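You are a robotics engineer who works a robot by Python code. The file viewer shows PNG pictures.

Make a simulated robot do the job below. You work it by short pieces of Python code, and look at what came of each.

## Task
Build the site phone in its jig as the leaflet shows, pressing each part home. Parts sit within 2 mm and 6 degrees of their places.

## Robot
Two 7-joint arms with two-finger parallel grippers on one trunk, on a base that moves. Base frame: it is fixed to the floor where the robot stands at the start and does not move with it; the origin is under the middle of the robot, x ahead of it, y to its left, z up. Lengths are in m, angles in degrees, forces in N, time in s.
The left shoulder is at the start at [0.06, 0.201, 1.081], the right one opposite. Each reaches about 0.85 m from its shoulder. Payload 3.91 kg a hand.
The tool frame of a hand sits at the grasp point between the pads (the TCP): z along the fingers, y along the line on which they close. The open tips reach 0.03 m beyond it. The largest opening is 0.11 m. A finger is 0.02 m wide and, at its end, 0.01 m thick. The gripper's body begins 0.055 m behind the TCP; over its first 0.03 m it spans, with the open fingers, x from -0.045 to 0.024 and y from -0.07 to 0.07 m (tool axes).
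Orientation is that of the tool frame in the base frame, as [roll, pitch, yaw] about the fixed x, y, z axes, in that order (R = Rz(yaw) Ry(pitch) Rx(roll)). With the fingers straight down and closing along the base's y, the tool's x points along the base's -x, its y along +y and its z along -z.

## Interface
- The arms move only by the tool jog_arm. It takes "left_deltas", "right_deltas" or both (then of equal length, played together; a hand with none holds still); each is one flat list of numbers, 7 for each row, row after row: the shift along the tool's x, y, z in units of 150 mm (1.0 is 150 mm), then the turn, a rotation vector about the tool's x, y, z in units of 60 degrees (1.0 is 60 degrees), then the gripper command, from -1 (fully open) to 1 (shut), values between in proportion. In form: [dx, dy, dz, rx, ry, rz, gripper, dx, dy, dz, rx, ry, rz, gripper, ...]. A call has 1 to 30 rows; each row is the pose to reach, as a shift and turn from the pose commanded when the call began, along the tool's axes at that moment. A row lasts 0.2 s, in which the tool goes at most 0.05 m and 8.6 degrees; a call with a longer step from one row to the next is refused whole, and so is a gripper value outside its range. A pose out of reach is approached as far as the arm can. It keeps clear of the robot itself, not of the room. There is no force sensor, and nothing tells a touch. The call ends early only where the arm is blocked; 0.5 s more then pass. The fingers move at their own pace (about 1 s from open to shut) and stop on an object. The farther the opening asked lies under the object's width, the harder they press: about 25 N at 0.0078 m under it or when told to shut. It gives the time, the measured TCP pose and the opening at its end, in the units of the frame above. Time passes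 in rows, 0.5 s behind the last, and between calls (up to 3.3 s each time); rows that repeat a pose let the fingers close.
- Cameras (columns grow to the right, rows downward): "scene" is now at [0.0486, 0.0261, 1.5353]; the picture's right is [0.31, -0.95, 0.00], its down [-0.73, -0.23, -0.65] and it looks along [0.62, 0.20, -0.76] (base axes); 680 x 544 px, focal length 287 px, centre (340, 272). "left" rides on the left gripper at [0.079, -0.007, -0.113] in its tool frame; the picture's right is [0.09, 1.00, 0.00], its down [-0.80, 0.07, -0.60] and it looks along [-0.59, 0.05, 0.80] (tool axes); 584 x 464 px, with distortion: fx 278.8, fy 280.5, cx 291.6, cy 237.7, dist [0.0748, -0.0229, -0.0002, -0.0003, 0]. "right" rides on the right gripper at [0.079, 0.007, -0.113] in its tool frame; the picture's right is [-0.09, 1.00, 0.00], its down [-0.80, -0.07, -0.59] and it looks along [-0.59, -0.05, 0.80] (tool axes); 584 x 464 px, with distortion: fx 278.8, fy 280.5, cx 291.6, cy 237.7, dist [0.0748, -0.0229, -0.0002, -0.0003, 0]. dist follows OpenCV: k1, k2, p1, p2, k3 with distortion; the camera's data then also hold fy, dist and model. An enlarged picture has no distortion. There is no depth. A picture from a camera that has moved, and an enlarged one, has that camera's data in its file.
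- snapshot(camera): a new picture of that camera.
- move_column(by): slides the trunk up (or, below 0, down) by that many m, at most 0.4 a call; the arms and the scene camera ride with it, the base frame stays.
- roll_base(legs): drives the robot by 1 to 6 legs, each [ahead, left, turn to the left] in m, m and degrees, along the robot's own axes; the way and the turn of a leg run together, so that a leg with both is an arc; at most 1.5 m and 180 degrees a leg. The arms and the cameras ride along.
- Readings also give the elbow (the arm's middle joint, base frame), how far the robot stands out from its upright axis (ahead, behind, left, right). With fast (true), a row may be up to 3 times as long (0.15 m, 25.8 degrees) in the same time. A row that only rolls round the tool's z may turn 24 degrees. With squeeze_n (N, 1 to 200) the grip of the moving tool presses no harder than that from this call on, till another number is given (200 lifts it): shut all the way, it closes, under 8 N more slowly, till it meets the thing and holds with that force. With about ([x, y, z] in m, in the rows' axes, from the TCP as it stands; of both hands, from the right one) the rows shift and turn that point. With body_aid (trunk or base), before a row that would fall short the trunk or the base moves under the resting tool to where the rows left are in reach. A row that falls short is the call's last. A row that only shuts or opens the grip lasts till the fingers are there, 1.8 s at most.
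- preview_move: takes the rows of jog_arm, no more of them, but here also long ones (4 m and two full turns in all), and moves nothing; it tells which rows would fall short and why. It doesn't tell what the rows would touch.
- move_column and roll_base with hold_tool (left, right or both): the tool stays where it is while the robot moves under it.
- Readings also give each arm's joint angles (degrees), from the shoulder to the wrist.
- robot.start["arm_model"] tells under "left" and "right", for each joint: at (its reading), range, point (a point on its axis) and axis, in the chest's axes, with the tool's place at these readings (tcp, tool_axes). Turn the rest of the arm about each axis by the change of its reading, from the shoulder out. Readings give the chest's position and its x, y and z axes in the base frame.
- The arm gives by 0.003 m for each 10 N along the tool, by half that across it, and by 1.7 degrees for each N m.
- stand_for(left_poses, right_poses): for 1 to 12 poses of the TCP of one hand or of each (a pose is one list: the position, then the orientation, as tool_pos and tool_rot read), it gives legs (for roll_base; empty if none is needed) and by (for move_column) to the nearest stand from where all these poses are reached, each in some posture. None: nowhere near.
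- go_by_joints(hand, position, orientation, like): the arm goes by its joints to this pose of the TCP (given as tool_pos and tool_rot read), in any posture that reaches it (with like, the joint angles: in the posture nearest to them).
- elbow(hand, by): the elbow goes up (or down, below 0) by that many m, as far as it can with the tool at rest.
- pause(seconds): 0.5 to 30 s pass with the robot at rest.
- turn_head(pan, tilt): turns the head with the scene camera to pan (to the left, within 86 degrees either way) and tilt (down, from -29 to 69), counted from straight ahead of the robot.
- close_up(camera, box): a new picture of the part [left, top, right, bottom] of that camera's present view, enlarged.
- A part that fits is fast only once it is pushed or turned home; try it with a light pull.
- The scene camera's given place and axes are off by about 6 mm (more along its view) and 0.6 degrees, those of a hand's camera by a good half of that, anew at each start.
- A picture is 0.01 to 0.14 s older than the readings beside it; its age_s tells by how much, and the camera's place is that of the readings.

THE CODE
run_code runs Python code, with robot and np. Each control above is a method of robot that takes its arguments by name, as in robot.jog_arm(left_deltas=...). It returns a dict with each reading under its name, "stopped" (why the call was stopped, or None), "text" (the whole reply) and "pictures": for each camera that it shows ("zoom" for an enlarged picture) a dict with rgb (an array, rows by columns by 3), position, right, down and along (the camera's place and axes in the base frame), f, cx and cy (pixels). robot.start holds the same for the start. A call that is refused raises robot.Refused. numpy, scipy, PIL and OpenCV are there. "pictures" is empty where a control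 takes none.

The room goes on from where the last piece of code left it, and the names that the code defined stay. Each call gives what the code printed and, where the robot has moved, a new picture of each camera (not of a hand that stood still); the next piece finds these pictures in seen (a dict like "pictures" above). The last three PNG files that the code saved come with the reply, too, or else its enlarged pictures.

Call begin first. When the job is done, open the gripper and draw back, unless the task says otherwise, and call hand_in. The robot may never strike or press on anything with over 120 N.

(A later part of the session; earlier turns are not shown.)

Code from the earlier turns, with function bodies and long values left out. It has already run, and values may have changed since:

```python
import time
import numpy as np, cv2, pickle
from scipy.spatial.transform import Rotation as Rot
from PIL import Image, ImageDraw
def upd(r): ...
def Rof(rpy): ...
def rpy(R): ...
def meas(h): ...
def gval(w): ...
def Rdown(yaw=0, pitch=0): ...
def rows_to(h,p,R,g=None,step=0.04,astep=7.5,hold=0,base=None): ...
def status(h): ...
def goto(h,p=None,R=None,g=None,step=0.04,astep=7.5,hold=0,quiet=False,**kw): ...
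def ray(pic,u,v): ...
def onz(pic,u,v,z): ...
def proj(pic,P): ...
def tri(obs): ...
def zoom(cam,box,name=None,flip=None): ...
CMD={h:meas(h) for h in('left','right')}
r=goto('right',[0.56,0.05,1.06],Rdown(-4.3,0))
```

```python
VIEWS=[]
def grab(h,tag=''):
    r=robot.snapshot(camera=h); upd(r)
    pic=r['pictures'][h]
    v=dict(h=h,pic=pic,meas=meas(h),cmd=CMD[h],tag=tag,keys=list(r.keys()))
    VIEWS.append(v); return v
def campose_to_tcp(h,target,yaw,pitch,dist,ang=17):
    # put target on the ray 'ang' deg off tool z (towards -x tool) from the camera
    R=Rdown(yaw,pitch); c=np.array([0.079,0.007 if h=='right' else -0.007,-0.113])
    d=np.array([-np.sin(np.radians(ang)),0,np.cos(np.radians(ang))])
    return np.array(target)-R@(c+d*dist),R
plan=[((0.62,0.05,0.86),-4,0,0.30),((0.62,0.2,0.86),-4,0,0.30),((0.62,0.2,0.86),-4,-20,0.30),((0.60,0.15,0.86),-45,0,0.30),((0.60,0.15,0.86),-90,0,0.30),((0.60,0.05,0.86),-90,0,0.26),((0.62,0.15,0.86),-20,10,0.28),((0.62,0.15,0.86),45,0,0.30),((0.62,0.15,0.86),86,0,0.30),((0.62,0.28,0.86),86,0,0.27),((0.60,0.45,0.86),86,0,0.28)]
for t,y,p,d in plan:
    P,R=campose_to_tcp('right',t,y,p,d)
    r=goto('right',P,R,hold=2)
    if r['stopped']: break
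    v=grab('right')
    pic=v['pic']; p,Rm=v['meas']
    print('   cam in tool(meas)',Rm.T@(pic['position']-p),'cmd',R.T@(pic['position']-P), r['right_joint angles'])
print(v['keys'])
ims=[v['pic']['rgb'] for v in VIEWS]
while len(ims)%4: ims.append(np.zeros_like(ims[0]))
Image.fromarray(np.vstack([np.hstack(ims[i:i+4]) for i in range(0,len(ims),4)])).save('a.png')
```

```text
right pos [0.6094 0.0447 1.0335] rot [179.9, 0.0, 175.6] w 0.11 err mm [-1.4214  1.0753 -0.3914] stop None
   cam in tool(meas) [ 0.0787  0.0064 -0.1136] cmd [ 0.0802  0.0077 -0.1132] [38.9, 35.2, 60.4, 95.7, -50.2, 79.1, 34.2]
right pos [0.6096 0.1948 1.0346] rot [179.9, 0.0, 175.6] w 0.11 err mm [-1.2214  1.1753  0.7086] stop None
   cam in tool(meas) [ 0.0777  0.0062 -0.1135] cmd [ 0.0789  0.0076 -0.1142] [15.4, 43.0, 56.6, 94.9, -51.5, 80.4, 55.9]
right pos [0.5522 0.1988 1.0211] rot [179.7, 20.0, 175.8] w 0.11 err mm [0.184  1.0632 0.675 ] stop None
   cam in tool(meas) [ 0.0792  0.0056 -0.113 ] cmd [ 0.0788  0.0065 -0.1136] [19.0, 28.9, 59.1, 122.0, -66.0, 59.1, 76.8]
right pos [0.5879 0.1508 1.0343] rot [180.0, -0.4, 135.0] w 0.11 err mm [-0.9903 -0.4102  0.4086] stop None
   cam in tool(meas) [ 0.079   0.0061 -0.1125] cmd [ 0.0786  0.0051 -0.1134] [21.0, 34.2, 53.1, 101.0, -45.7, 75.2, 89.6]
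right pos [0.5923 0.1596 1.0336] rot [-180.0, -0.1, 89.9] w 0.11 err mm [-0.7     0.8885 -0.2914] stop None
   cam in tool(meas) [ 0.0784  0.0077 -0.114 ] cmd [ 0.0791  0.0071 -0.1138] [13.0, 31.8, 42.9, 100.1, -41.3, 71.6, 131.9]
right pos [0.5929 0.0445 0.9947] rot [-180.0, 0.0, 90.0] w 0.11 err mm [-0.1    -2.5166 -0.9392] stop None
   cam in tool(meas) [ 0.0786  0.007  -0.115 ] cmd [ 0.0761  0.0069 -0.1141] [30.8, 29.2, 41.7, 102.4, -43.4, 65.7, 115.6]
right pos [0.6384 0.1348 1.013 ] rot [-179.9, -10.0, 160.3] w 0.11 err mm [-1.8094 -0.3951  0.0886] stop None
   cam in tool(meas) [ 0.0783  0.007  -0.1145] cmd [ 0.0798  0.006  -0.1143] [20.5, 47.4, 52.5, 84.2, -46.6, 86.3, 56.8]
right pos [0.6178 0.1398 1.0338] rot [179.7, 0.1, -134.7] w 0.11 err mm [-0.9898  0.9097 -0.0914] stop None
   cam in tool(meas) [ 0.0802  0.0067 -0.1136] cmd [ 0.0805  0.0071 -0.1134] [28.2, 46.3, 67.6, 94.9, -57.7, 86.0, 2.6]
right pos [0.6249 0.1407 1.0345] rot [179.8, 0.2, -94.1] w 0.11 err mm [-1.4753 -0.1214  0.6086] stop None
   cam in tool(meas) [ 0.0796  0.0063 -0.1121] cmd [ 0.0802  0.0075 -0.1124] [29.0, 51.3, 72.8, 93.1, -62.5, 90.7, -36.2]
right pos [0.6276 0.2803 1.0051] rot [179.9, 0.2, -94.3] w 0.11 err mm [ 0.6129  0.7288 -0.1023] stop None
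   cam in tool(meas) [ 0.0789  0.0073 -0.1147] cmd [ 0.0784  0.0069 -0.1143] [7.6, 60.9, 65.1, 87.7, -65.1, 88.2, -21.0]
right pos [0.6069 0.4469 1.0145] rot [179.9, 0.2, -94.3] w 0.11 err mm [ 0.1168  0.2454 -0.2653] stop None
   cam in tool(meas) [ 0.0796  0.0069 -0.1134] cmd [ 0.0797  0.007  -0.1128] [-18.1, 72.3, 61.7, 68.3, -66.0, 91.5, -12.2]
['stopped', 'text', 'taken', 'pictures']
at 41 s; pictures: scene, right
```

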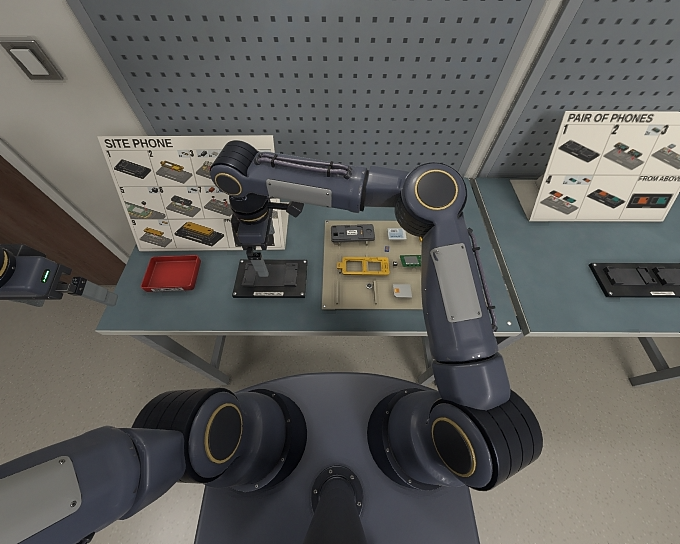

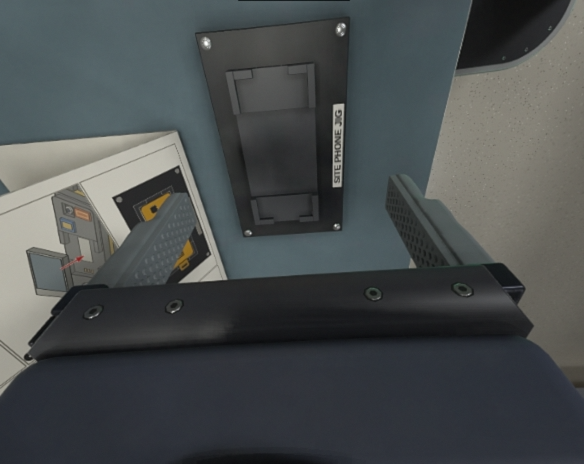

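View /workdir/runs/start0/a.png

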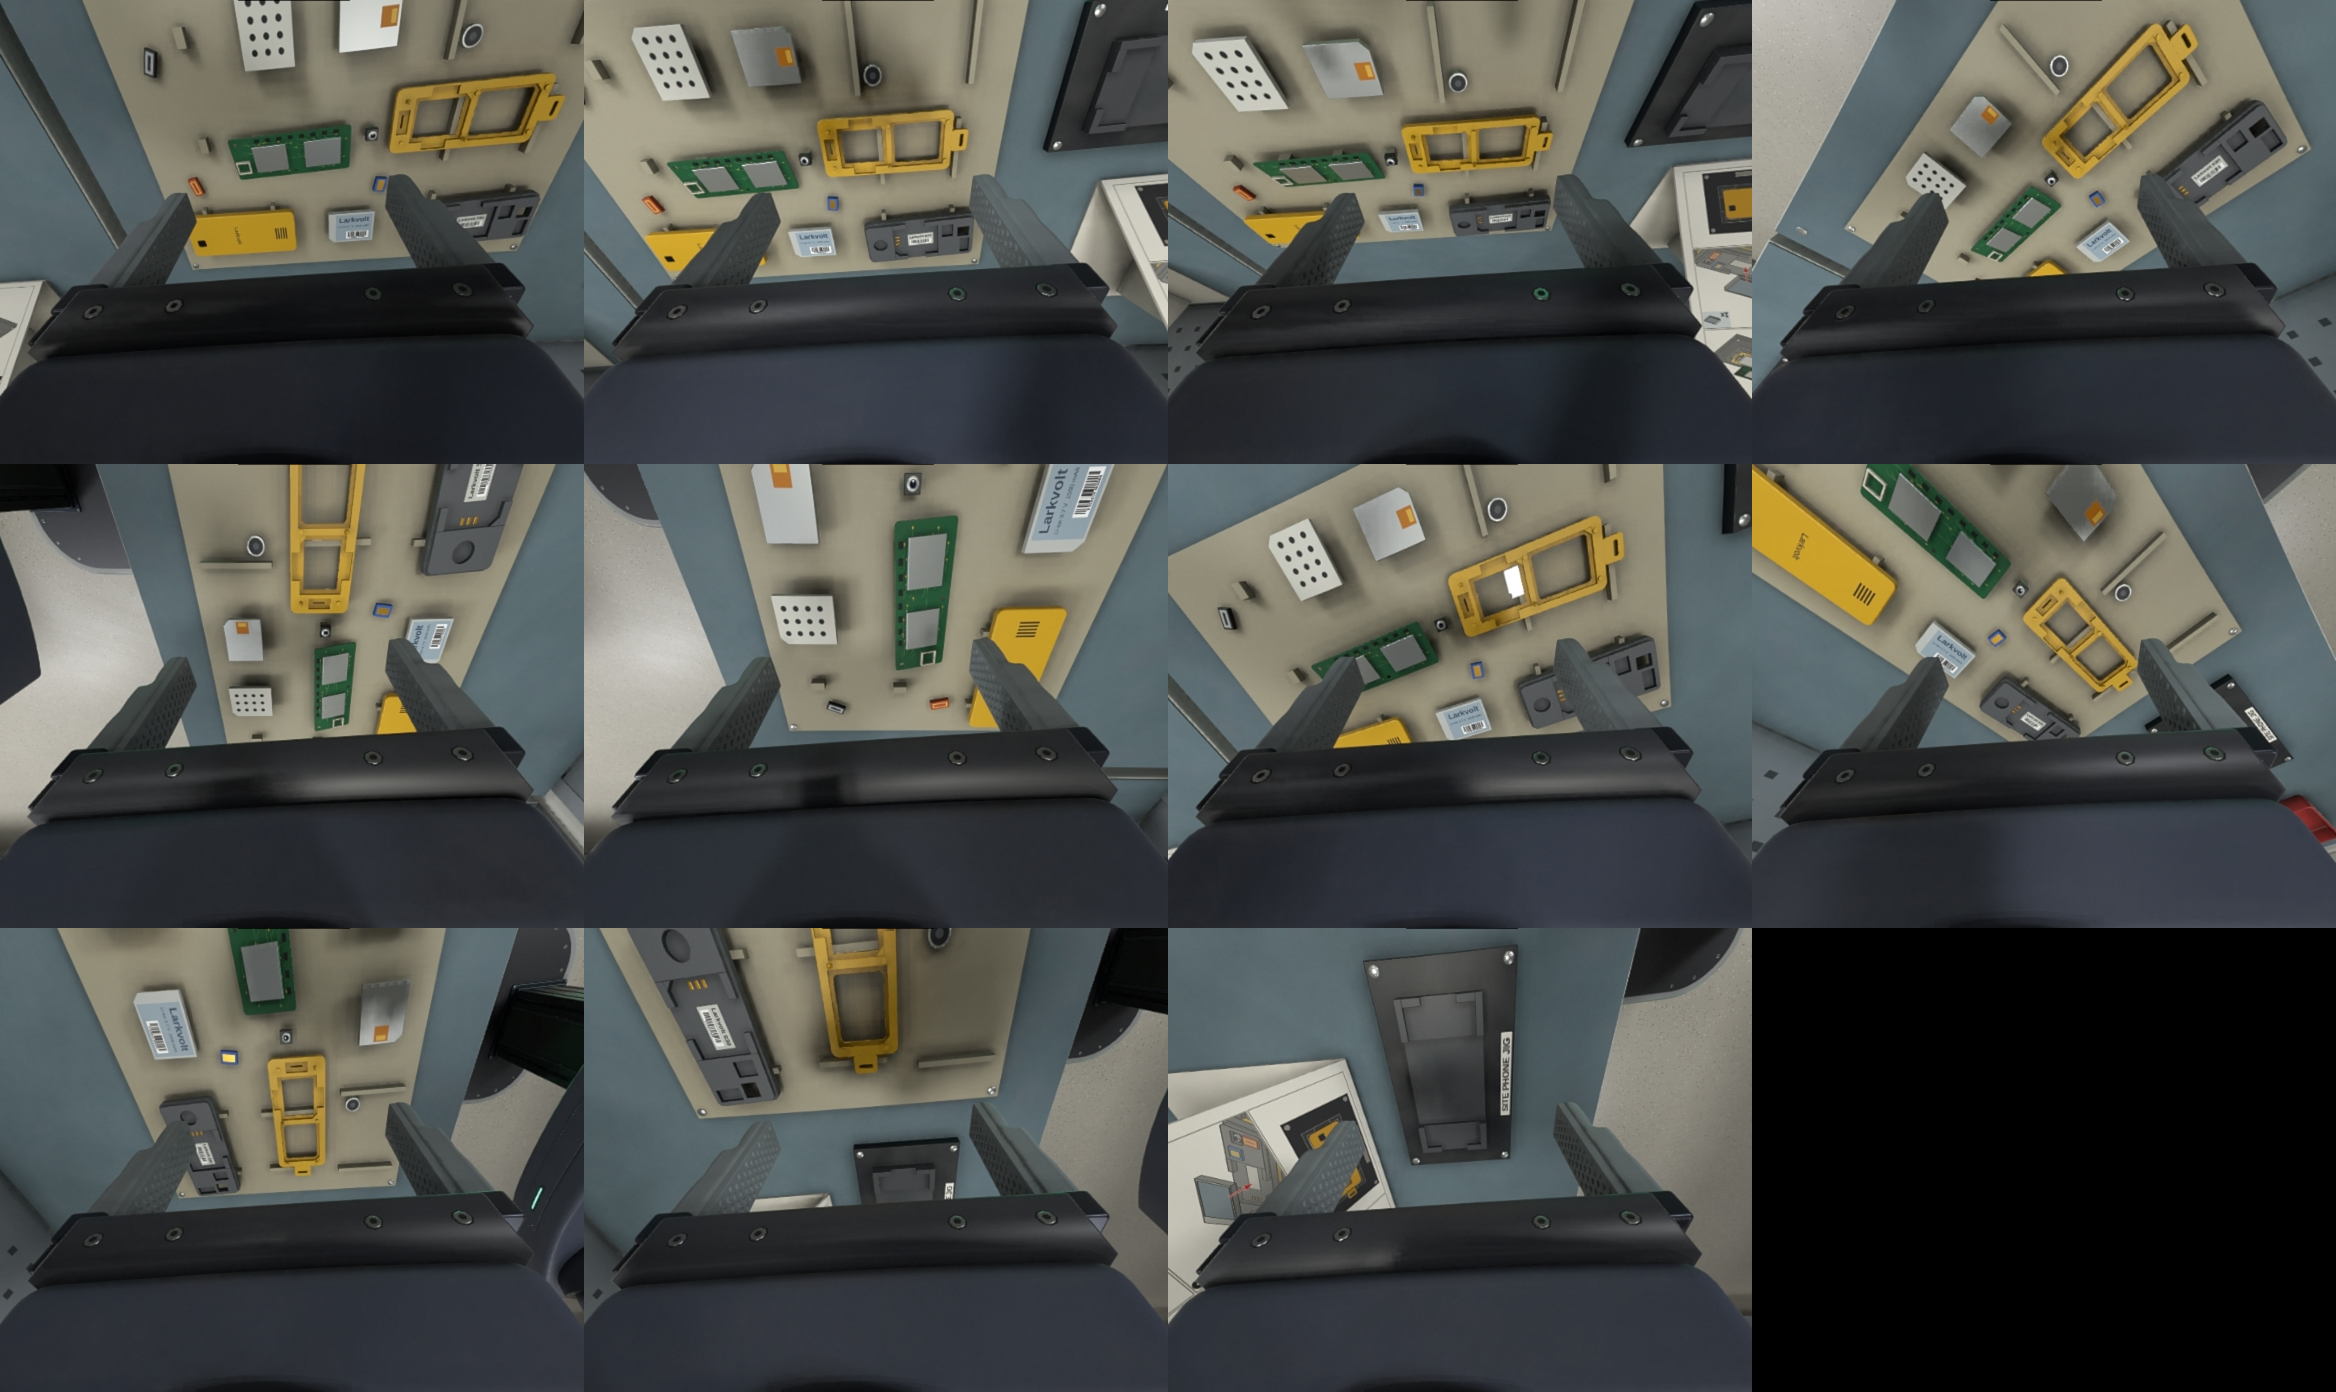

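```python
from scipy.optimize import least_squares
from scipy.sparse import lil_matrix
def ortho(pic,cx,cy,z,w,h,res,yaw=0):
    # top view: image up = +x(bench), image right = -y
    c,s=np.cos(np.radians(yaw)),np.sin(np.radians(yaw))
    jj,ii=np.meshgrid(np.arange(w),np.arange(h))
    a=-(ii-h/2)*res; b=-(jj-w/2)*res
    P=np.stack([cx+c*a-s*b,cy+s*a+c*b,np.full(a.shape,z)],-1).reshape(-1,3)
    uv=proj(pic,P).reshape(h,w,2).astype(np.float32)
    dep=((P-pic['position'])@pic['along']).reshape(h,w)
    rr=np.linalg.norm(np.cross(P-pic['position'],pic['along']),axis=1).reshape(h,w)/np.maximum(dep,1e-6)
    uv[(dep<=0)|(rr>1.5)]=-100
    return cv2.remap(pic['rgb'],uv[...,0],uv[...,1],cv2.INTER_CUBIC),uv
FM={}
for h in('left','right'):
    m=np.zeros((464,584),np.uint8); m[6:262,4:580]=255
    if h=='right':
        cv2.fillPoly(m,[np.array([[70,290],[125,225],[168,186],[196,186],[204,222],[165,290]]),np.array([[380,170],[410,168],[450,200],[505,270],[410,275],[380,215]])],0)
    else:
        cv2.fillPoly(m,[np.array([[80,280],[135,205],[170,178],[198,180],[202,222],[165,290]]),np.array([[378,195],[405,195],[440,230],[485,300],[405,300],[372,230]])],0)
    FM[h]=m
def make_tracks(views,z=0.875,cx=0.63,cy=0.25,w=1300,hh=650,res=0.0006,maxc=120,srch=16):
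    O=[]
    for v in views:
        im,uv=ortho(v['pic'],cx,cy,z,w,hh,res)
        m=cv2.remap(FM[v['h']],uv[...,0],uv[...,1],cv2.INTER_NEAREST)
        m=cv2.erode(m,np.ones((19,19),np.uint8)); m[:30]=0;m[-30:]=0;m[:,:30]=0;m[:,-30:]=0
        O.append((cv2.GaussianBlur(im,(0,0),1.0),uv,m))
    tracks=[];T=9
    for i,(im,uv,m) in enumerate(O):
        g=cv2.cvtColor(im,cv2.COLOR_RGB2GRAY)
        cs=cv2.goodFeaturesToTrack(g,maxc,0.05,10,mask=m,blockSize=9)
        if cs is None: continue
        for c in cs[:,0].astype(int):
            x,y=c; t=im[y-T:y+T+1,x-T:x+T+1]
            tr=[(i,uv[y,x].astype(float))]
            for j,(im2,uv2,m2) in enumerate(O):
                if j==i or not m2[y,x]: continue
                s=im2[y-T-srch:y+T+1+srch,x-T-srch:x+T+1+srch]
                cc=cv2.matchTemplate(s,t,cv2.TM_CCOEFF_NORMED)
                k=np.unravel_index(cc.argmax(),cc.shape)
                if cc[k]<0.9 or min(k)==0 or max(k)==2*srch: continue
                c2=cc.copy(); c2[max(0,k[0]-4):k[0]+5,max(0,k[1]-4):k[1]+5]=-1
                if c2.max()>cc[k]-0.06: continue
                dy=0.5*(cc[k[0]-1,k[1]]-cc[k[0]+1,k[1]])/(cc[k[0]-1,k[1]]-2*cc[k]+cc[k[0]+1,k[1]])
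                dx=0.5*(cc[k[0],k[1]-1]-cc[k[0],k[1]+1])/(cc[k[0],k[1]-1]-2*cc[k]+cc[k[0],k[1]+1])
                X=x+k[1]-srch+dx;Y=y+k[0]-srch+dy
                tr.append((j,np.array([cv2.getRectSubPix(np.ascontiguousarray(uv2[...,q]),(1,1),(float(X),float(Y)))[0,0] for q in(0,1)],float)))
            if len(tr)>=3: tracks.append(tr)
    return tracks
def camR(pic):
    M=np.stack([pic['right'],pic['down'],pic['along']],1); U,_,Vt=np.linalg.svd(M); return U@Vt
def withpose(pic,p,R):
    q=dict(pic); q['position']=p; q['right'],q['down'],q['along']=R[:,0],R[:,1],R[:,2]; return q
def adj(pic,d):
    R=camR(pic); return withpose(pic,pic['position']+R@d[:3],R@Rot.from_rotvec(d[3:]).as_matrix())
def BA(views,tracks,sp=0.0008,sr=0.15,spx=0.4):
    nv=len(views); X0=np.array([tri([(views[i]['pic'],*uv) for i,uv in tr])[0] for tr in tracks])
    vi=np.array([i for tr in tracks for i,uv in tr]); ti=np.array([k for k,tr in enumerate(tracks) for _ in tr]); UV=np.array([uv for tr in tracks for i,uv in tr])
    hi=[0 if v['h']=='right' else 1 for v in views]
    def pics(x): return [adj(adj(views[i]['pic'],x[12+6*i:18+6*i]*1e-3),x[6*hi[i]:6*hi[i]+6]*1e-3) for i in range(nv)]
    def reproj(x):
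        X=x[12+6*nv:].reshape(-1,3)*1e-3; e=np.zeros_like(UV)
        for i,p in enumerate(pics(x)):
            k=vi==i
            if k.any(): e[k]=proj(p,X[ti[k]])-UV[k]
        return e
    def f(x):
        e=reproj(x)/spx; n=np.linalg.norm(e,axis=1,keepdims=True)+1e-9
        e=e*np.sqrt(np.log1p(n*n))/n
        return np.r_[e.ravel(),(x[12:12+6*nv].reshape(-1,6)/np.r_[[sp*1e3]*3,[np.radians(sr)*1e3]*3]).ravel(),x[:12]/np.tile([4,4,4,8,8,8],2)]
    x0=np.r_[np.zeros(12+6*nv),X0.ravel()*1e3]
    J=lil_matrix((2*len(UV)+6*nv+12,len(x0)),dtype=int)
    for k in range(len(UV)):
        J[2*k:2*k+2,6*hi[vi[k]]:6*hi[vi[k]]+6]=1; J[2*k:2*k+2,12+6*vi[k]:18+6*vi[k]]=1; J[2*k:2*k+2,12+6*nv+3*ti[k]:15+6*nv+3*ti[k]]=1
    for k in range(6*nv): J[2*len(UV)+k,12+k]=1
    for k in range(12): J[2*len(UV)+6*nv+k,k]=1
    from scipy.optimize._numdiff import approx_derivative, group_columns
    import scipy.sparse as sps, scipy.sparse.linalg as spl
    J=J.tocsc(); grp=group_columns(J); x=x0; lam=1e-4; c=(f(x)**2).sum()
    for it in range(60):
        Jx=approx_derivative(f,x,method='2-point',abs_step=1e-4,sparsity=(J,grp)); H=(Jx.T@Jx).tocsc()
        dx=spl.spsolve(H+lam*sps.diags(H.diagonal()+1e-6).tocsc(),-Jx.T@f(x)); c2=(f(x+dx)**2).sum()
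        if c2<c:
            x=x+dx; dc=c-c2; c=c2; lam/=5
            if dc<1e-2: break
        else: lam*=10
    return x,pics(x),reproj(x),x[12+6*nv:].reshape(-1,3)*1e-3,vi
t0=time.time()
tracks=make_tracks(VIEWS); print(len(tracks),time.time()-t0)
x,pp,e,X,vi=BA(VIEWS,tracks)
print(time.time()-t0,'mount',x[:6],'med err',np.median(np.linalg.norm(e,axis=1)),np.bincount(vi))
print(x[12:12+6*len(VIEWS)].reshape(-1,6))
```

```text
605 36.97145676612854
41.182039976119995 mount [ 3.4688  0.9764  1.6424  3.4514 -4.2624 -0.4984] med err 0.12846999906162634 [421 447 336 446 282 209 342 305 285 165   7]
[[ 0.4497  0.4377  0.2319 -0.8345  0.0033  0.3438]
 [-0.1025 -0.1543 -0.4237 -0.542  -0.3666 -0.6685]
 [-0.5231 -0.1918  0.1035 -2.0235 -0.9574 -4.6279]
 [ 1.0566  0.4682 -0.387   1.8365  0.0558  2.108 ]
 [-0.2071 -0.1633 -0.1399  1.2499 -0.7592  0.9254]
 [-0.3378 -0.2496  1.1695  0.912  -0.5924  1.4044]
 [-0.2033 -0.714  -0.003   0.9732 -0.3486  0.3385]
 [-0.1108  0.5098  0.4687 -0.5362  0.5139  0.1302]
 [-0.2646  0.6352 -0.6618 -1.7714 -0.0921  0.02  ]
 [ 0.069  -0.8554 -0.3224  1.9313  0.3719  0.9705]
 [ 0.3119  0.3201  0.0248 -0.8239  1.7153 -1.0003]]
at 41 s; pictures: none, as the robot has not moved
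```

```python
MOUNT={'right':x[:6]*1e-3,'left':np.zeros(6)}
# nominal camera-in-tool
def nominal(h):
    vs=[v for v in VIEWS if v['h']==h]
    Rn=Rot.from_matrix([v['meas'][1].T@camR(v['pic']) for v in vs]).mean().as_matrix()
    pn=np.mean([v['meas'][1].T@(v['pic']['position']-v['meas'][0]) for v in vs],0)
    return pn,Rn
pn,Rn=nominal('right'); print(pn,Rn)
for i,v in enumerate(VIEWS):
    q=adj(v['pic'],x[12+6*i:18+6*i]*1e-3); Rt=camR(q)@Rn.T; pt=q['position']-Rt@np.array([0.079,0.007,-0.113])
    q=v['pic']; Rg=camR(q)@Rn.T; pg=q['position']-Rg@np.array([0.079,0.007,-0.113])
    out=[]
    for p,R in((pg,Rg),v['meas'],v['cmd']):
        out+= [np.round((pt-p)*1e3,1),np.round(Rot.from_matrix(Rt@R.T).as_rotvec(degrees=True),2)]
    print(i,*out)
print(np.percentile(X[:,2],[5,25,50,75,95]))
```

```text
[ 0.0789  0.0067 -0.1136] [[-0.0882 -0.8011 -0.592 ]
 [ 0.9961 -0.0709 -0.0525]
 [ 0.0001 -0.5943  0.8042]]
0 [0.6 0.3 0.1] [ 0.   -0.05 -0.02] [ 0.8 -0.2  0.7] [-0.01 -0.02  0.05] [-0.6  0.8  0.3] [ 0.09 -0.02 -0.35]
1 [-0.3 -0.1  0.3] [-0.04 -0.02  0.02] [ 0.8 -0.9  0.7] [-0.02  0.05  0.07] [-0.5  0.2  1.4] [ 0.08  0.04 -0.33]
2 [ 0.  -0.7 -0. ] [-0.27 -0.08  0.1 ] [-0.2 -1.8 -0.1] [-0.19 -0.11  0.17] [ 0.  -0.7  0.6] [ 0.09 -0.13  0.07]
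3 [0.8 0.7 0.4] [ 0.13  0.01 -0.1 ] [ 0.1 -0.1 -0. ] [ 0.05 -0.01 -0.14] [-0.9 -0.5  0.4] [ 0.33  0.28 -0.14]
4 [-0.3  0.4 -0.1] [ 0.07 -0.   -0.07] [ 0.3 -0.5  1.1] [-0.1   0.03 -0.07] [-0.4  0.3  0.8] [-0.    0.03 -0.17]
5 [-0.4 -0.4 -1.2] [ 0.05 -0.02 -0.08] [-0.5 -0.8  0.9] [ 0.05  0.06 -0.01] [-0.6 -3.3 -0.1] [ 0.05  0.06 -0.01]
6 [-0.8  0.1 -0.4] [ 0.01  0.05 -0.03] [-0.1 -0.2  0.9] [ 0.06  0.13 -0.11] [-1.9 -0.6  0.9] [-0.03  0.16  0.21]
7 [ 0.6  0.5 -0. ] [ 0.04 -0.01  0.01] [-0.  -0.7  0.5] [ 0.07  0.05 -0.13] [-1.   0.2  0.4] [0.35 0.19 0.17]
8 [0.3 0.3 1.1] [ 0.1  -0.02 -0.  ] [ 1.2 -0.3  0.2] [ 0.14 -0.09 -0.04] [-0.3 -0.5  0.8] [ 0.36  0.1  -0.14]
9 [-0.3 -1.1 -0.4] [-0.1   0.07 -0.03] [-0.6 -0.9  1.3] [-0.09  0.08 -0.02] [ 0.  -0.2  1.2] [ 0.12  0.17 -0.32]
10 [-0.5  0.4  0.2] [0.05 0.04 0.1 ] [-0.6 -0.4  0.4] [-0.06  0.06  0.16] [-0.5 -0.1  0.2] [ 0.15  0.15 -0.14]
[0.8609 0.8665 0.8717 0.8731 0.879 ]
at 41 s; pictures: none, as the robot has not moved
```

```python
import itertools
CNT=itertools.count()
def show(im,name='v'):
    fn=f'{name}_{next(CNT)}.png'; Image.fromarray(np.ascontiguousarray(im)).save(fn); return fn
def cal(pic,h):
    # apply mount correction, valid also for enlarged pictures with the same axes
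    return adj(pic,MOUNT[h])
s=robot.snapshot(camera='right')['pictures']['right']
z=zoom('right',[170,10,410,250])
print({k:v for k,v in z.items() if k!='rgb'},z['rgb'].shape)
print({k:v for k,v in s.items() if k!='rgb'})
s=robot.snapshot(camera='right')['pictures']['right']
print({k:v for k,v in s.items() if k!='rgb'})
```

```text
{'position': array([0.5942, 0.3676, 1.1276]), 'right': array([-0.9869,  0.1616,  0.0021]), 'down': array([0.1311, 0.7926, 0.5954]), 'along': array([ 0.0945,  0.5879, -0.8034]), 'f': 559.4, 'cx': 294.9, 'cy': 437.5, 'age_s': 0.107} (462, 584, 3)
{'position': array([0.5942, 0.3676, 1.1276]), 'right': array([-0.9869,  0.1616,  0.0021]), 'down': array([0.1311, 0.7926, 0.5954]), 'along': array([ 0.0945,  0.5879, -0.8034]), 'f': 278.8, 'cx': 291.6, 'cy': 237.7, 'fy': 280.5, 'dist': array([ 0.0748, -0.0229, -0.0002, -0.0003,  0.    ]), 'model': 'radial', 'age_s': 0.107}
{'position': array([0.5942, 0.3676, 1.1276]), 'right': array([-0.9869,  0.1616,  0.0021]), 'down': array([0.1311, 0.7926, 0.5954]), 'along': array([ 0.0945,  0.5879, -0.8034]), 'f': 278.8, 'cx': 291.6, 'cy': 237.7, 'fy': 280.5, 'dist': array([ 0.0748, -0.0229, -0.0002, -0.0003,  0.    ]), 'model': 'radial', 'age_s': 0.107}
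at 41 s; pictures: 063_zoom.png
```

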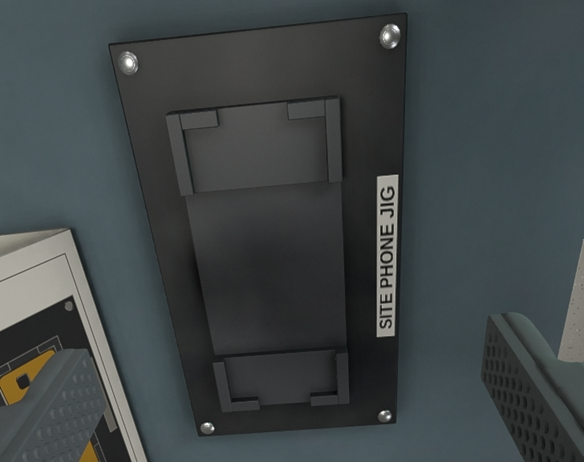

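```python
MOUNT['scene']=np.zeros(6)
def mosaic(cam,box,k=4):
    W,H=(680,544) if cam=='scene' else (584,464)
    l,t,r_,b=box; l=max(l,0);t=max(t,0);r_=min(r_,W);b=min(b,H)
    tw,th=W/k,H/k
    nx=max(1,int(np.ceil((r_-l-tw)/(tw*0.85)))+1); ny=max(1,int(np.ceil((b-t-th)/(th*0.85)))+1)
    xs=np.linspace(l,r_-tw,nx) if nx>1 else [np.clip((l+r_-tw)/2,0,W-tw)]
    ys=np.linspace(t,b-th,ny) if ny>1 else [np.clip((t+b-th)/2,0,H-th)]
    T=[zoom(cam,[x,y,x+tw,y+th]) for y in ys for x in xs]
    f=np.mean([z['f'] for z in T])
    ex=np.array([[(-z['cx'])/z['f'],(-z['cy'])/z['f'],(z['rgb'].shape[1]-z['cx'])/z['f'],(z['rgb'].shape[0]-z['cy'])/z['f']] for z in T])
    x0,y0=ex[:,0].min(),ex[:,1].min(); x1,y1=ex[:,2].max(),ex[:,3].max()
    w,h=int((x1-x0)*f),int((y1-y0)*f); cx,cy=-x0*f,-y0*f
    acc=np.zeros((h,w,3),np.float32); ws=np.zeros((h,w),np.float32)
    for z in T:
        s=f/z['f']; M=np.array([[s,0,cx-s*z['cx']],[0,s,cy-s*z['cy']]]); hh,ww=z['rgb'].shape[:2]
        wt=np.outer(np.minimum(np.arange(hh),np.arange(hh)[::-1]),np.minimum(np.arange(ww),np.arange(ww)[::-1])).astype(np.float32)
        wt=cv2.warpAffine(wt,M,(w,h)); acc+=cv2.warpAffine(z['rgb'],M,(w,h),flags=cv2.INTER_CUBIC,borderMode=cv2.BORDER_REPLICATE)*wt[...,None]; ws+=wt
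    pic={kk:T[0][kk] for kk in('position','right','down','along')}
    pic.update(rgb=np.clip(acc/np.maximum(ws,1e-6)[...,None],0,255).astype(np.uint8),f=f,cx=cx,cy=cy,cam=cam)
    pic['raw']=(pic['position'].copy(),camR(pic))
    if cam!='scene': pic['tcp']=meas(cam); pic['cmd']=CMD[cam]
    return cal(pic,cam)
def look(cam,pts,k=4,pad=8):
    s=cal(robot.snapshot(camera=cam)['pictures'][cam],cam)
    uv=proj(s,np.array(pts)); 
    return mosaic(cam,[uv[:,0].min()-pad,uv[:,1].min()-pad,uv[:,0].max()+pad,uv[:,1].max()+pad],k)
def boxpts(c,dx,dy,z0=None,z1=None):
    z0=c[2] if z0 is None else z0; z1=z0 if z1 is None else z1
    return [(c[0]+a*dx,c[1]+b*dy,z) for a in(-1,1) for b in(-1,1) for z in(z0,z1)]
def gam(im,g=0.6): return (255*(im/255.)**g).astype(np.uint8)
t0=time.time()
J1=look('right',boxpts((0.606,0.469,0.87),0.07,0.11),4)
print(time.time()-t0,J1['rgb'].shape)
show(gam(J1['rgb']))
```

```text
5.983309507369995 (1037, 858, 3)
at 41 s; pictures: v_0.png
```

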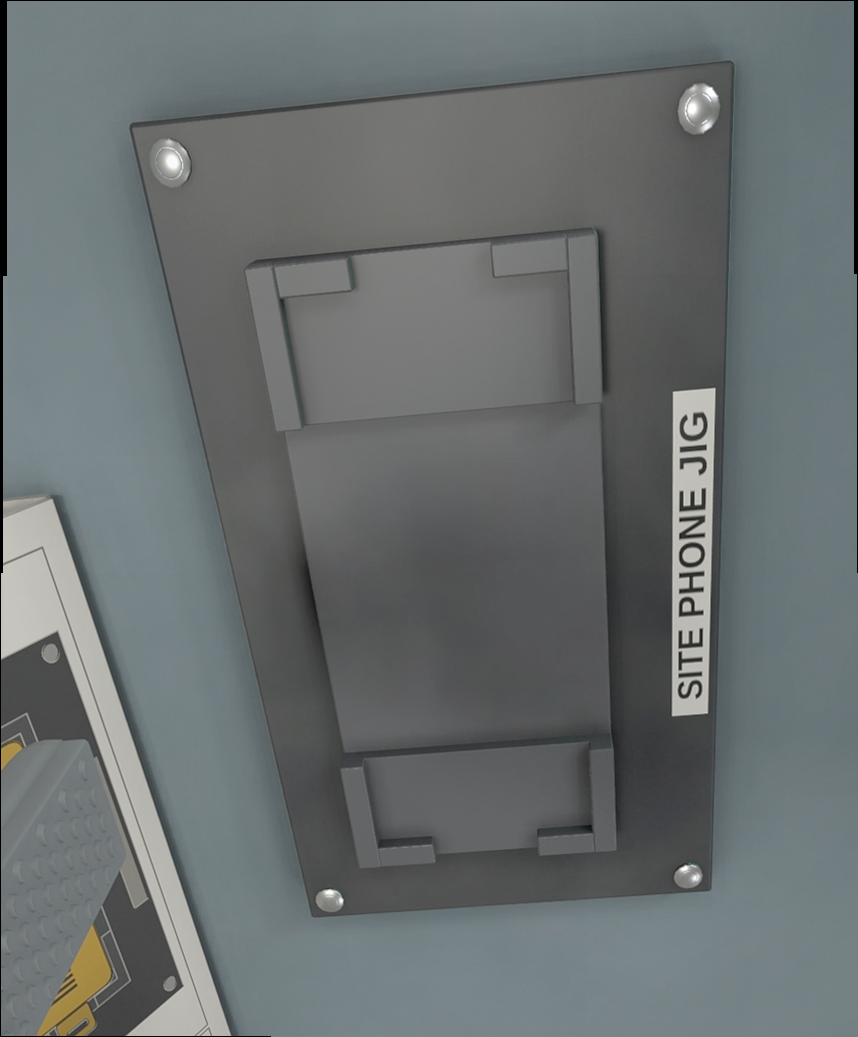

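```python
JC=(0.606,0.469,0.875)
P,R=campose_to_tcp('right',JC,-4,-20,0.24,ang=20); print(P)
r=goto('right',P,R,hold=2); v=grab('right')
J2=look('right',boxpts(JC,0.07,0.11),4); show(gam(J2['rgb']))
P,R=campose_to_tcp('right',(0.606,0.44,0.875),-4,0,0.25,ang=12); print(P)
r=goto('right',P,R,hold=2); v=grab('right')
J3=look('right',boxpts(JC,0.07,0.11),4); show(gam(J3['rgb']))
```

```text
[0.5642 0.4649 0.9797]
right pos [0.5643 0.4645 0.9814] rot [-179.8, 19.8, 175.9] w 0.11 err mm [ 0.0725 -0.4039  1.715 ] stop None
[0.6325 0.4311 1.0065]
right pos [0.6318 0.4312 1.0082] rot [179.8, -0.2, 175.9] w 0.11 err mm [-0.668   0.0679  1.6631] stop None
at 46 s; pictures: scene, right, v_1.png, v_2.png
```

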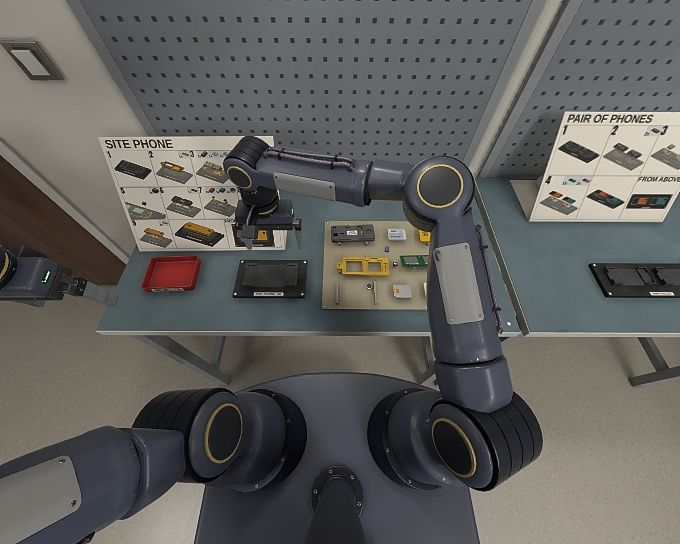

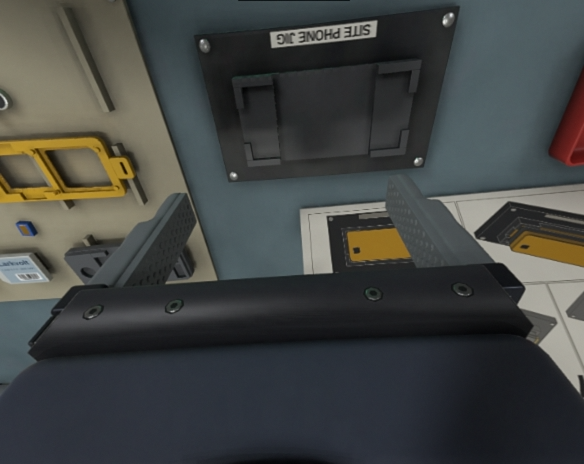

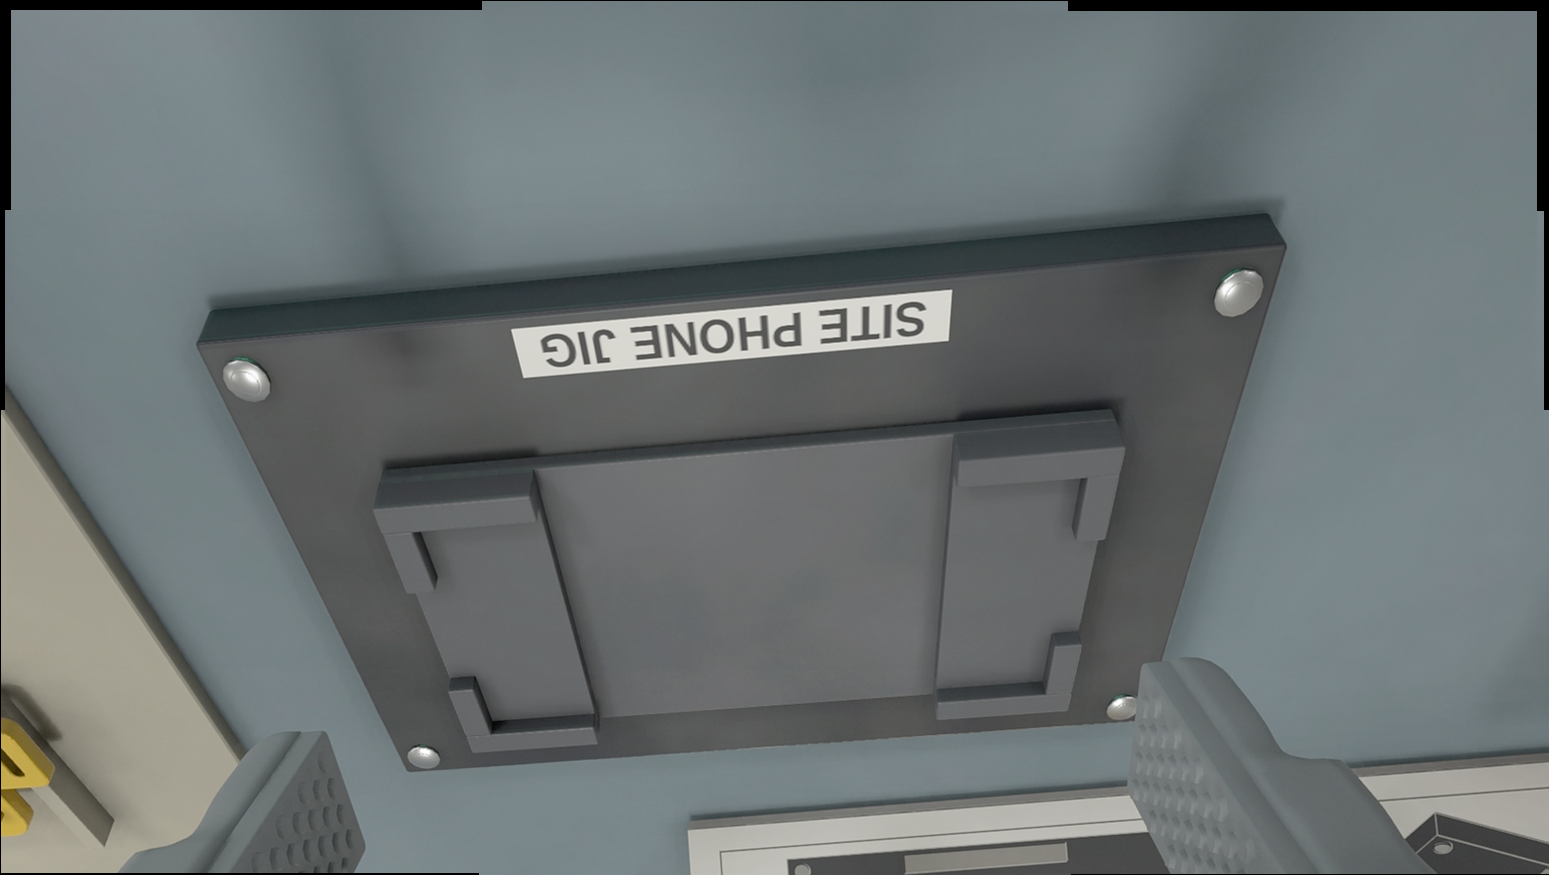

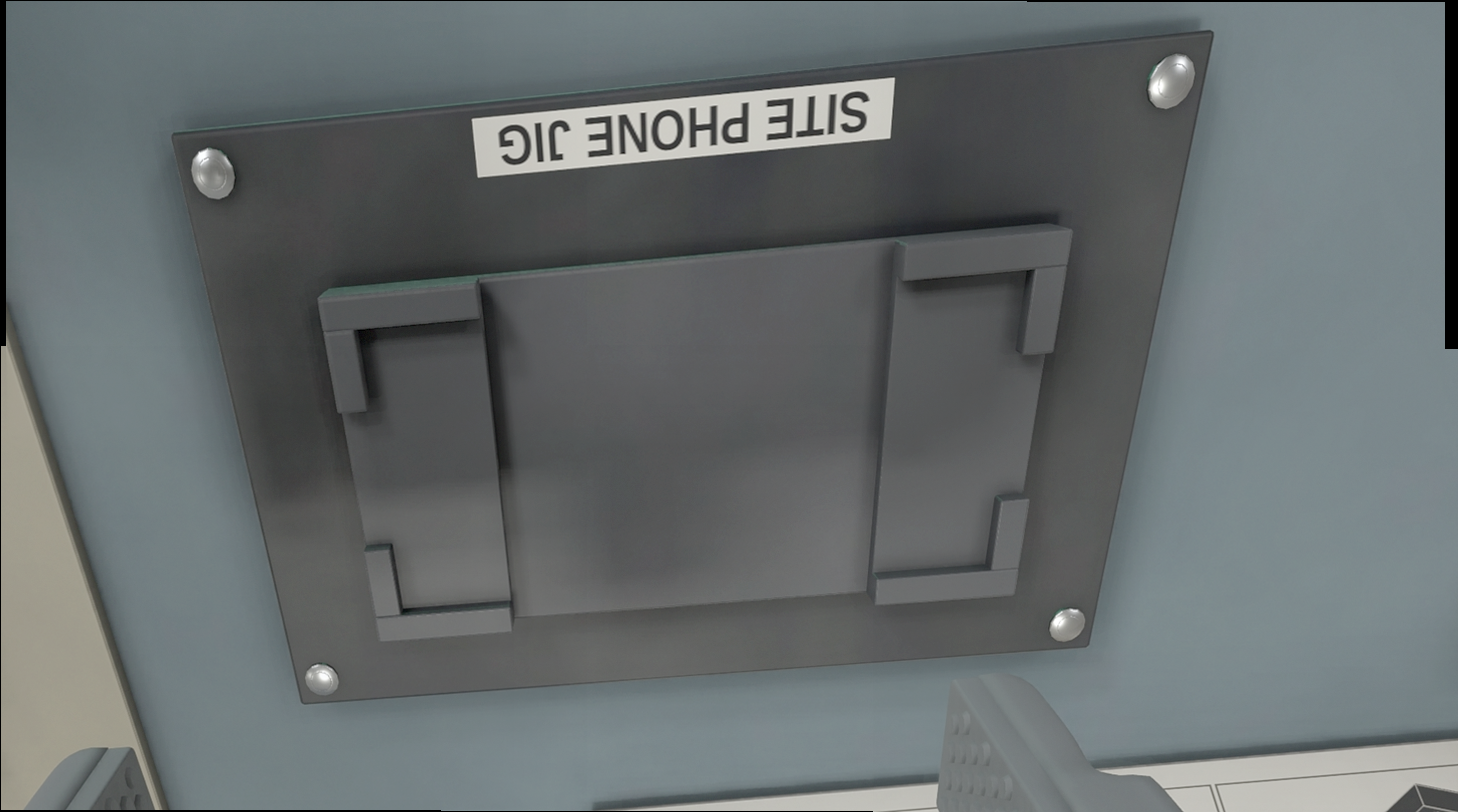

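```python
def miniBA(pics,obs,known={},sp=0.5e-3,sr=0.08,spx=1.0,verbose=True):
    names=[n for n in obs if n not in known]
    X0=np.array([tri([(pics[i],*uv) for i,uv in obs[n].items()])[0] for n in names]).reshape(-1,3)
    nv=len(pics)
    sp_=np.broadcast_to(sp,(nv,)); sr_=np.broadcast_to(sr,(nv,))
    def un(x):
        X=dict(known); X.update({n:x[6*nv+3*k:6*nv+3*k+3]*1e-3 for k,n in enumerate(names)})
        return [adj(p,x[6*i:6*i+6]*1e-3) for i,p in enumerate(pics)],X
    def f(x):
        pp,X=un(x)
        e=[(proj(pp[i],X[n])[0]-uv)/spx for n in obs for i,uv in obs[n].items()]
        return np.r_[np.concatenate(e),(x[:6*nv].reshape(-1,6)/np.c_[np.outer(sp_*1e3,np.ones(3)),np.outer(np.radians(sr_)*1e3,np.ones(3))]).ravel()]
    s=least_squares(f,np.r_[np.zeros(6*nv),X0.ravel()*1e3],loss='soft_l1',f_scale=2)
    pp,X=un(s.x)
    if verbose:
        print('pose corr',np.round(s.x[:6*nv].reshape(-1,6),2))
        for n in obs: print(n,np.round(X[n]*1e3,1),'res',np.round([np.linalg.norm(proj(pp[i],X[n])[0]-uv) for i,uv in obs[n].items()],1))
    return pp,X
obs={'pRF':{0:(131,125),1:(408,771),2:(302,703)},'pRN':{0:(734,62),1:(198,345),2:(173,134)},'pLN':{0:(711,890),1:(1286,246),2:(1213,32)},'pLF':{0:(312,916),2:(1088,646)},
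'sRF':{0:(171,162),1:(423,756),2:(322,679)},'sRN':{0:(698,108),1:(246,380),2:(212,173)},'sLN':{0:(688,876),1:(1238,292),2:(1171,81)},'sLF':{0:(329,900),1:(1122,707),2:(1067,624)},
'lRF':{0:(673,392),1:(524,378),2:(478,177)},'lRN':{0:(715,388),1:(512,329),2:(472,119)},'lLN':{0:(708,714),1:(952,290),2:(895,78)},'lLF':{0:(672,716),1:(948,341),2:(890,138)},
'nRF':{0:(279,297),1:(491,734),2:(400,614)},'nRN':{0:(569,268),1:(412,532),2:(354,330)},'nLN':{0:(593,832),1:(1086,478),2:(1034,269)},'nLF':{0:(377,847),1:(1045,695),2:(991,569)}}
(J1b,J2b,J3b),JX=miniBA([J1,J2,J3],obs)
c=np.mean([JX[k] for k in('nRF','nRN','nLN','nLF')],0); print('centre',c)
for pre in 'psn':
    d=JX[pre+'LF']+JX[pre+'LN']-JX[pre+'RF']-JX[pre+'RN']; e=JX[pre+'LF']-JX[pre+'LN']+JX[pre+'RF']-JX[pre+'RN']
    print(pre,np.mean([JX[pre+k] for k in('RF','RN','LN','LF')],0),np.linalg.norm(d)/2,np.degrees(np.arctan2(-d[0],d[1])),np.linalg.norm(e)/2,np.degrees(np.arctan2(e[1],e[0])))
```

```text
pose corr [[-0.28  0.05  0.29  0.05 -0.78 -0.02]
 [-0.14  0.35 -1.23 -0.12 -0.05  0.01]
 [-0.04 -0.15  0.61 -0.15 -0.01 -0.08]]
pRF [664.  363.7 861.8] res [0.2 0.2 0.4]
pRN [549.5 373.2 861.8] res [0.8 0.7 0.4]
pLN [564.9 561.5 861.9] res [0.7 0.2 0.3]
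pLF [679.9 552.5 861. ] res [0.2 0.2]
sRF [658.2 370.6 862.9] res [0.4 0.8 0.4]
sRN [556.5 378.8 863. ] res [1.3 0.3 0.9]
sLN [570.9 554.7 863. ] res [0.2 0.5 0.3]
sLF [672.7 546.2 863. ] res [0.7 0.9 0.5]
lRF [565.1 428.1 862.3] res [0.3 0.1 0.4]
lRN [556.2 428.8 862.1] res [0.2 0.4 0.6]
lLN [562.4 505.6 862.4] res [0.8 0.3 0.5]
lLF [571.4 504.8 862.4] res [0.3 0.2 0.1]
nRF [641.7 395.4 874.4] res [0.3 1.  0.8]
nRN [584.9 400.  874.2] res [1.9 0.4 1.3]
nLN [595.5 528.8 874.5] res [0.3 0.2 0.4]
nLF [652.2 524.2 874.6] res [1.  0.6 0.9]
centre [0.6186 0.4621 0.8744]
p [0.6146 0.4627 0.8616] 0.18921995836368355 -4.744451473672537 0.11517528638634864 -4.592768341699451
s [0.6146 0.4626 0.863 ] 0.17630770122040398 -4.71547582447144 0.10208418109799433 -4.681784901181013
n [0.6186 0.4621 0.8744] 0.12920199336042038 -4.683426508897839 0.05697680292502001 -4.5932428851411675
at 46 s; pictures: none, as the robot has not moved
```

```python
YJ=-4.68; JO=np.array([0.6186,0.4621,0.0]); RJ=Rot.from_euler('z',YJ,degrees=True).as_matrix()
def j2w(a,b,z): return JO+RJ@np.array([a,b,z])*1e-3
def w2j(P): return (RJ.T@(np.asarray(P)-JO).T).T*1e3
def zon(pic,u,v,P):
    o,d=ray(pic,u,v); t=((np.array(P[:2])-o[:2])@d[:2])/(d[:2]@d[:2]); return o+t*d
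print('nest floor',zon(J2b,493,719,JX['nRF']),zon(J1b,590,741,j2w(-28.5,36,0)), 'table',zon(J2b,1269,212,JX['pLN']))
MV={}
def view(name,t,yaw,pitch,dist,ang,dx,dy,k=4,h='right'):
    P,R=campose_to_tcp(h,t,yaw,pitch,dist,ang); 
    r=goto(h,P,R,hold=2); assert not r['stopped']
    grab(h,name); MV[name]=look(h,boxpts(t,dx,dy),k); return MV[name]
r=goto('right',[0.58,0.30,1.02])
show(gam(view('Ltop',(0.665,0.22,0.872),-4.7,0,0.26,14,0.12,0.11)['rgb'],0.8))
show(gam(view('Lfront',(0.64,0.22,0.872),-4.7,-30,0.26,25,0.12,0.11)['rgb'],0.8))
```

```text
nest floor [0.6418 0.3956 0.8696] [0.5929 0.5003 0.8781] table [0.5647 0.5618 0.8506]
right pos [0.5799 0.3    1.0187] rot [179.8, -0.1, 175.9] w 0.11 err mm [-0.1  0.  -1.3] stop None
right pos [0.6787 0.2117 1.0133] rot [179.9, 0.2, 175.4] w 0.11 err mm [-1.7726 -0.0043  2.0231] stop None
right pos [0.5513 0.2221 0.9638] rot [-180.0, 30.1, 175.2] w 0.11 err mm [-0.359   1.8607  1.031 ] stop None
at 51 s; pictures: scene, right, v_3.png, v_4.png
```

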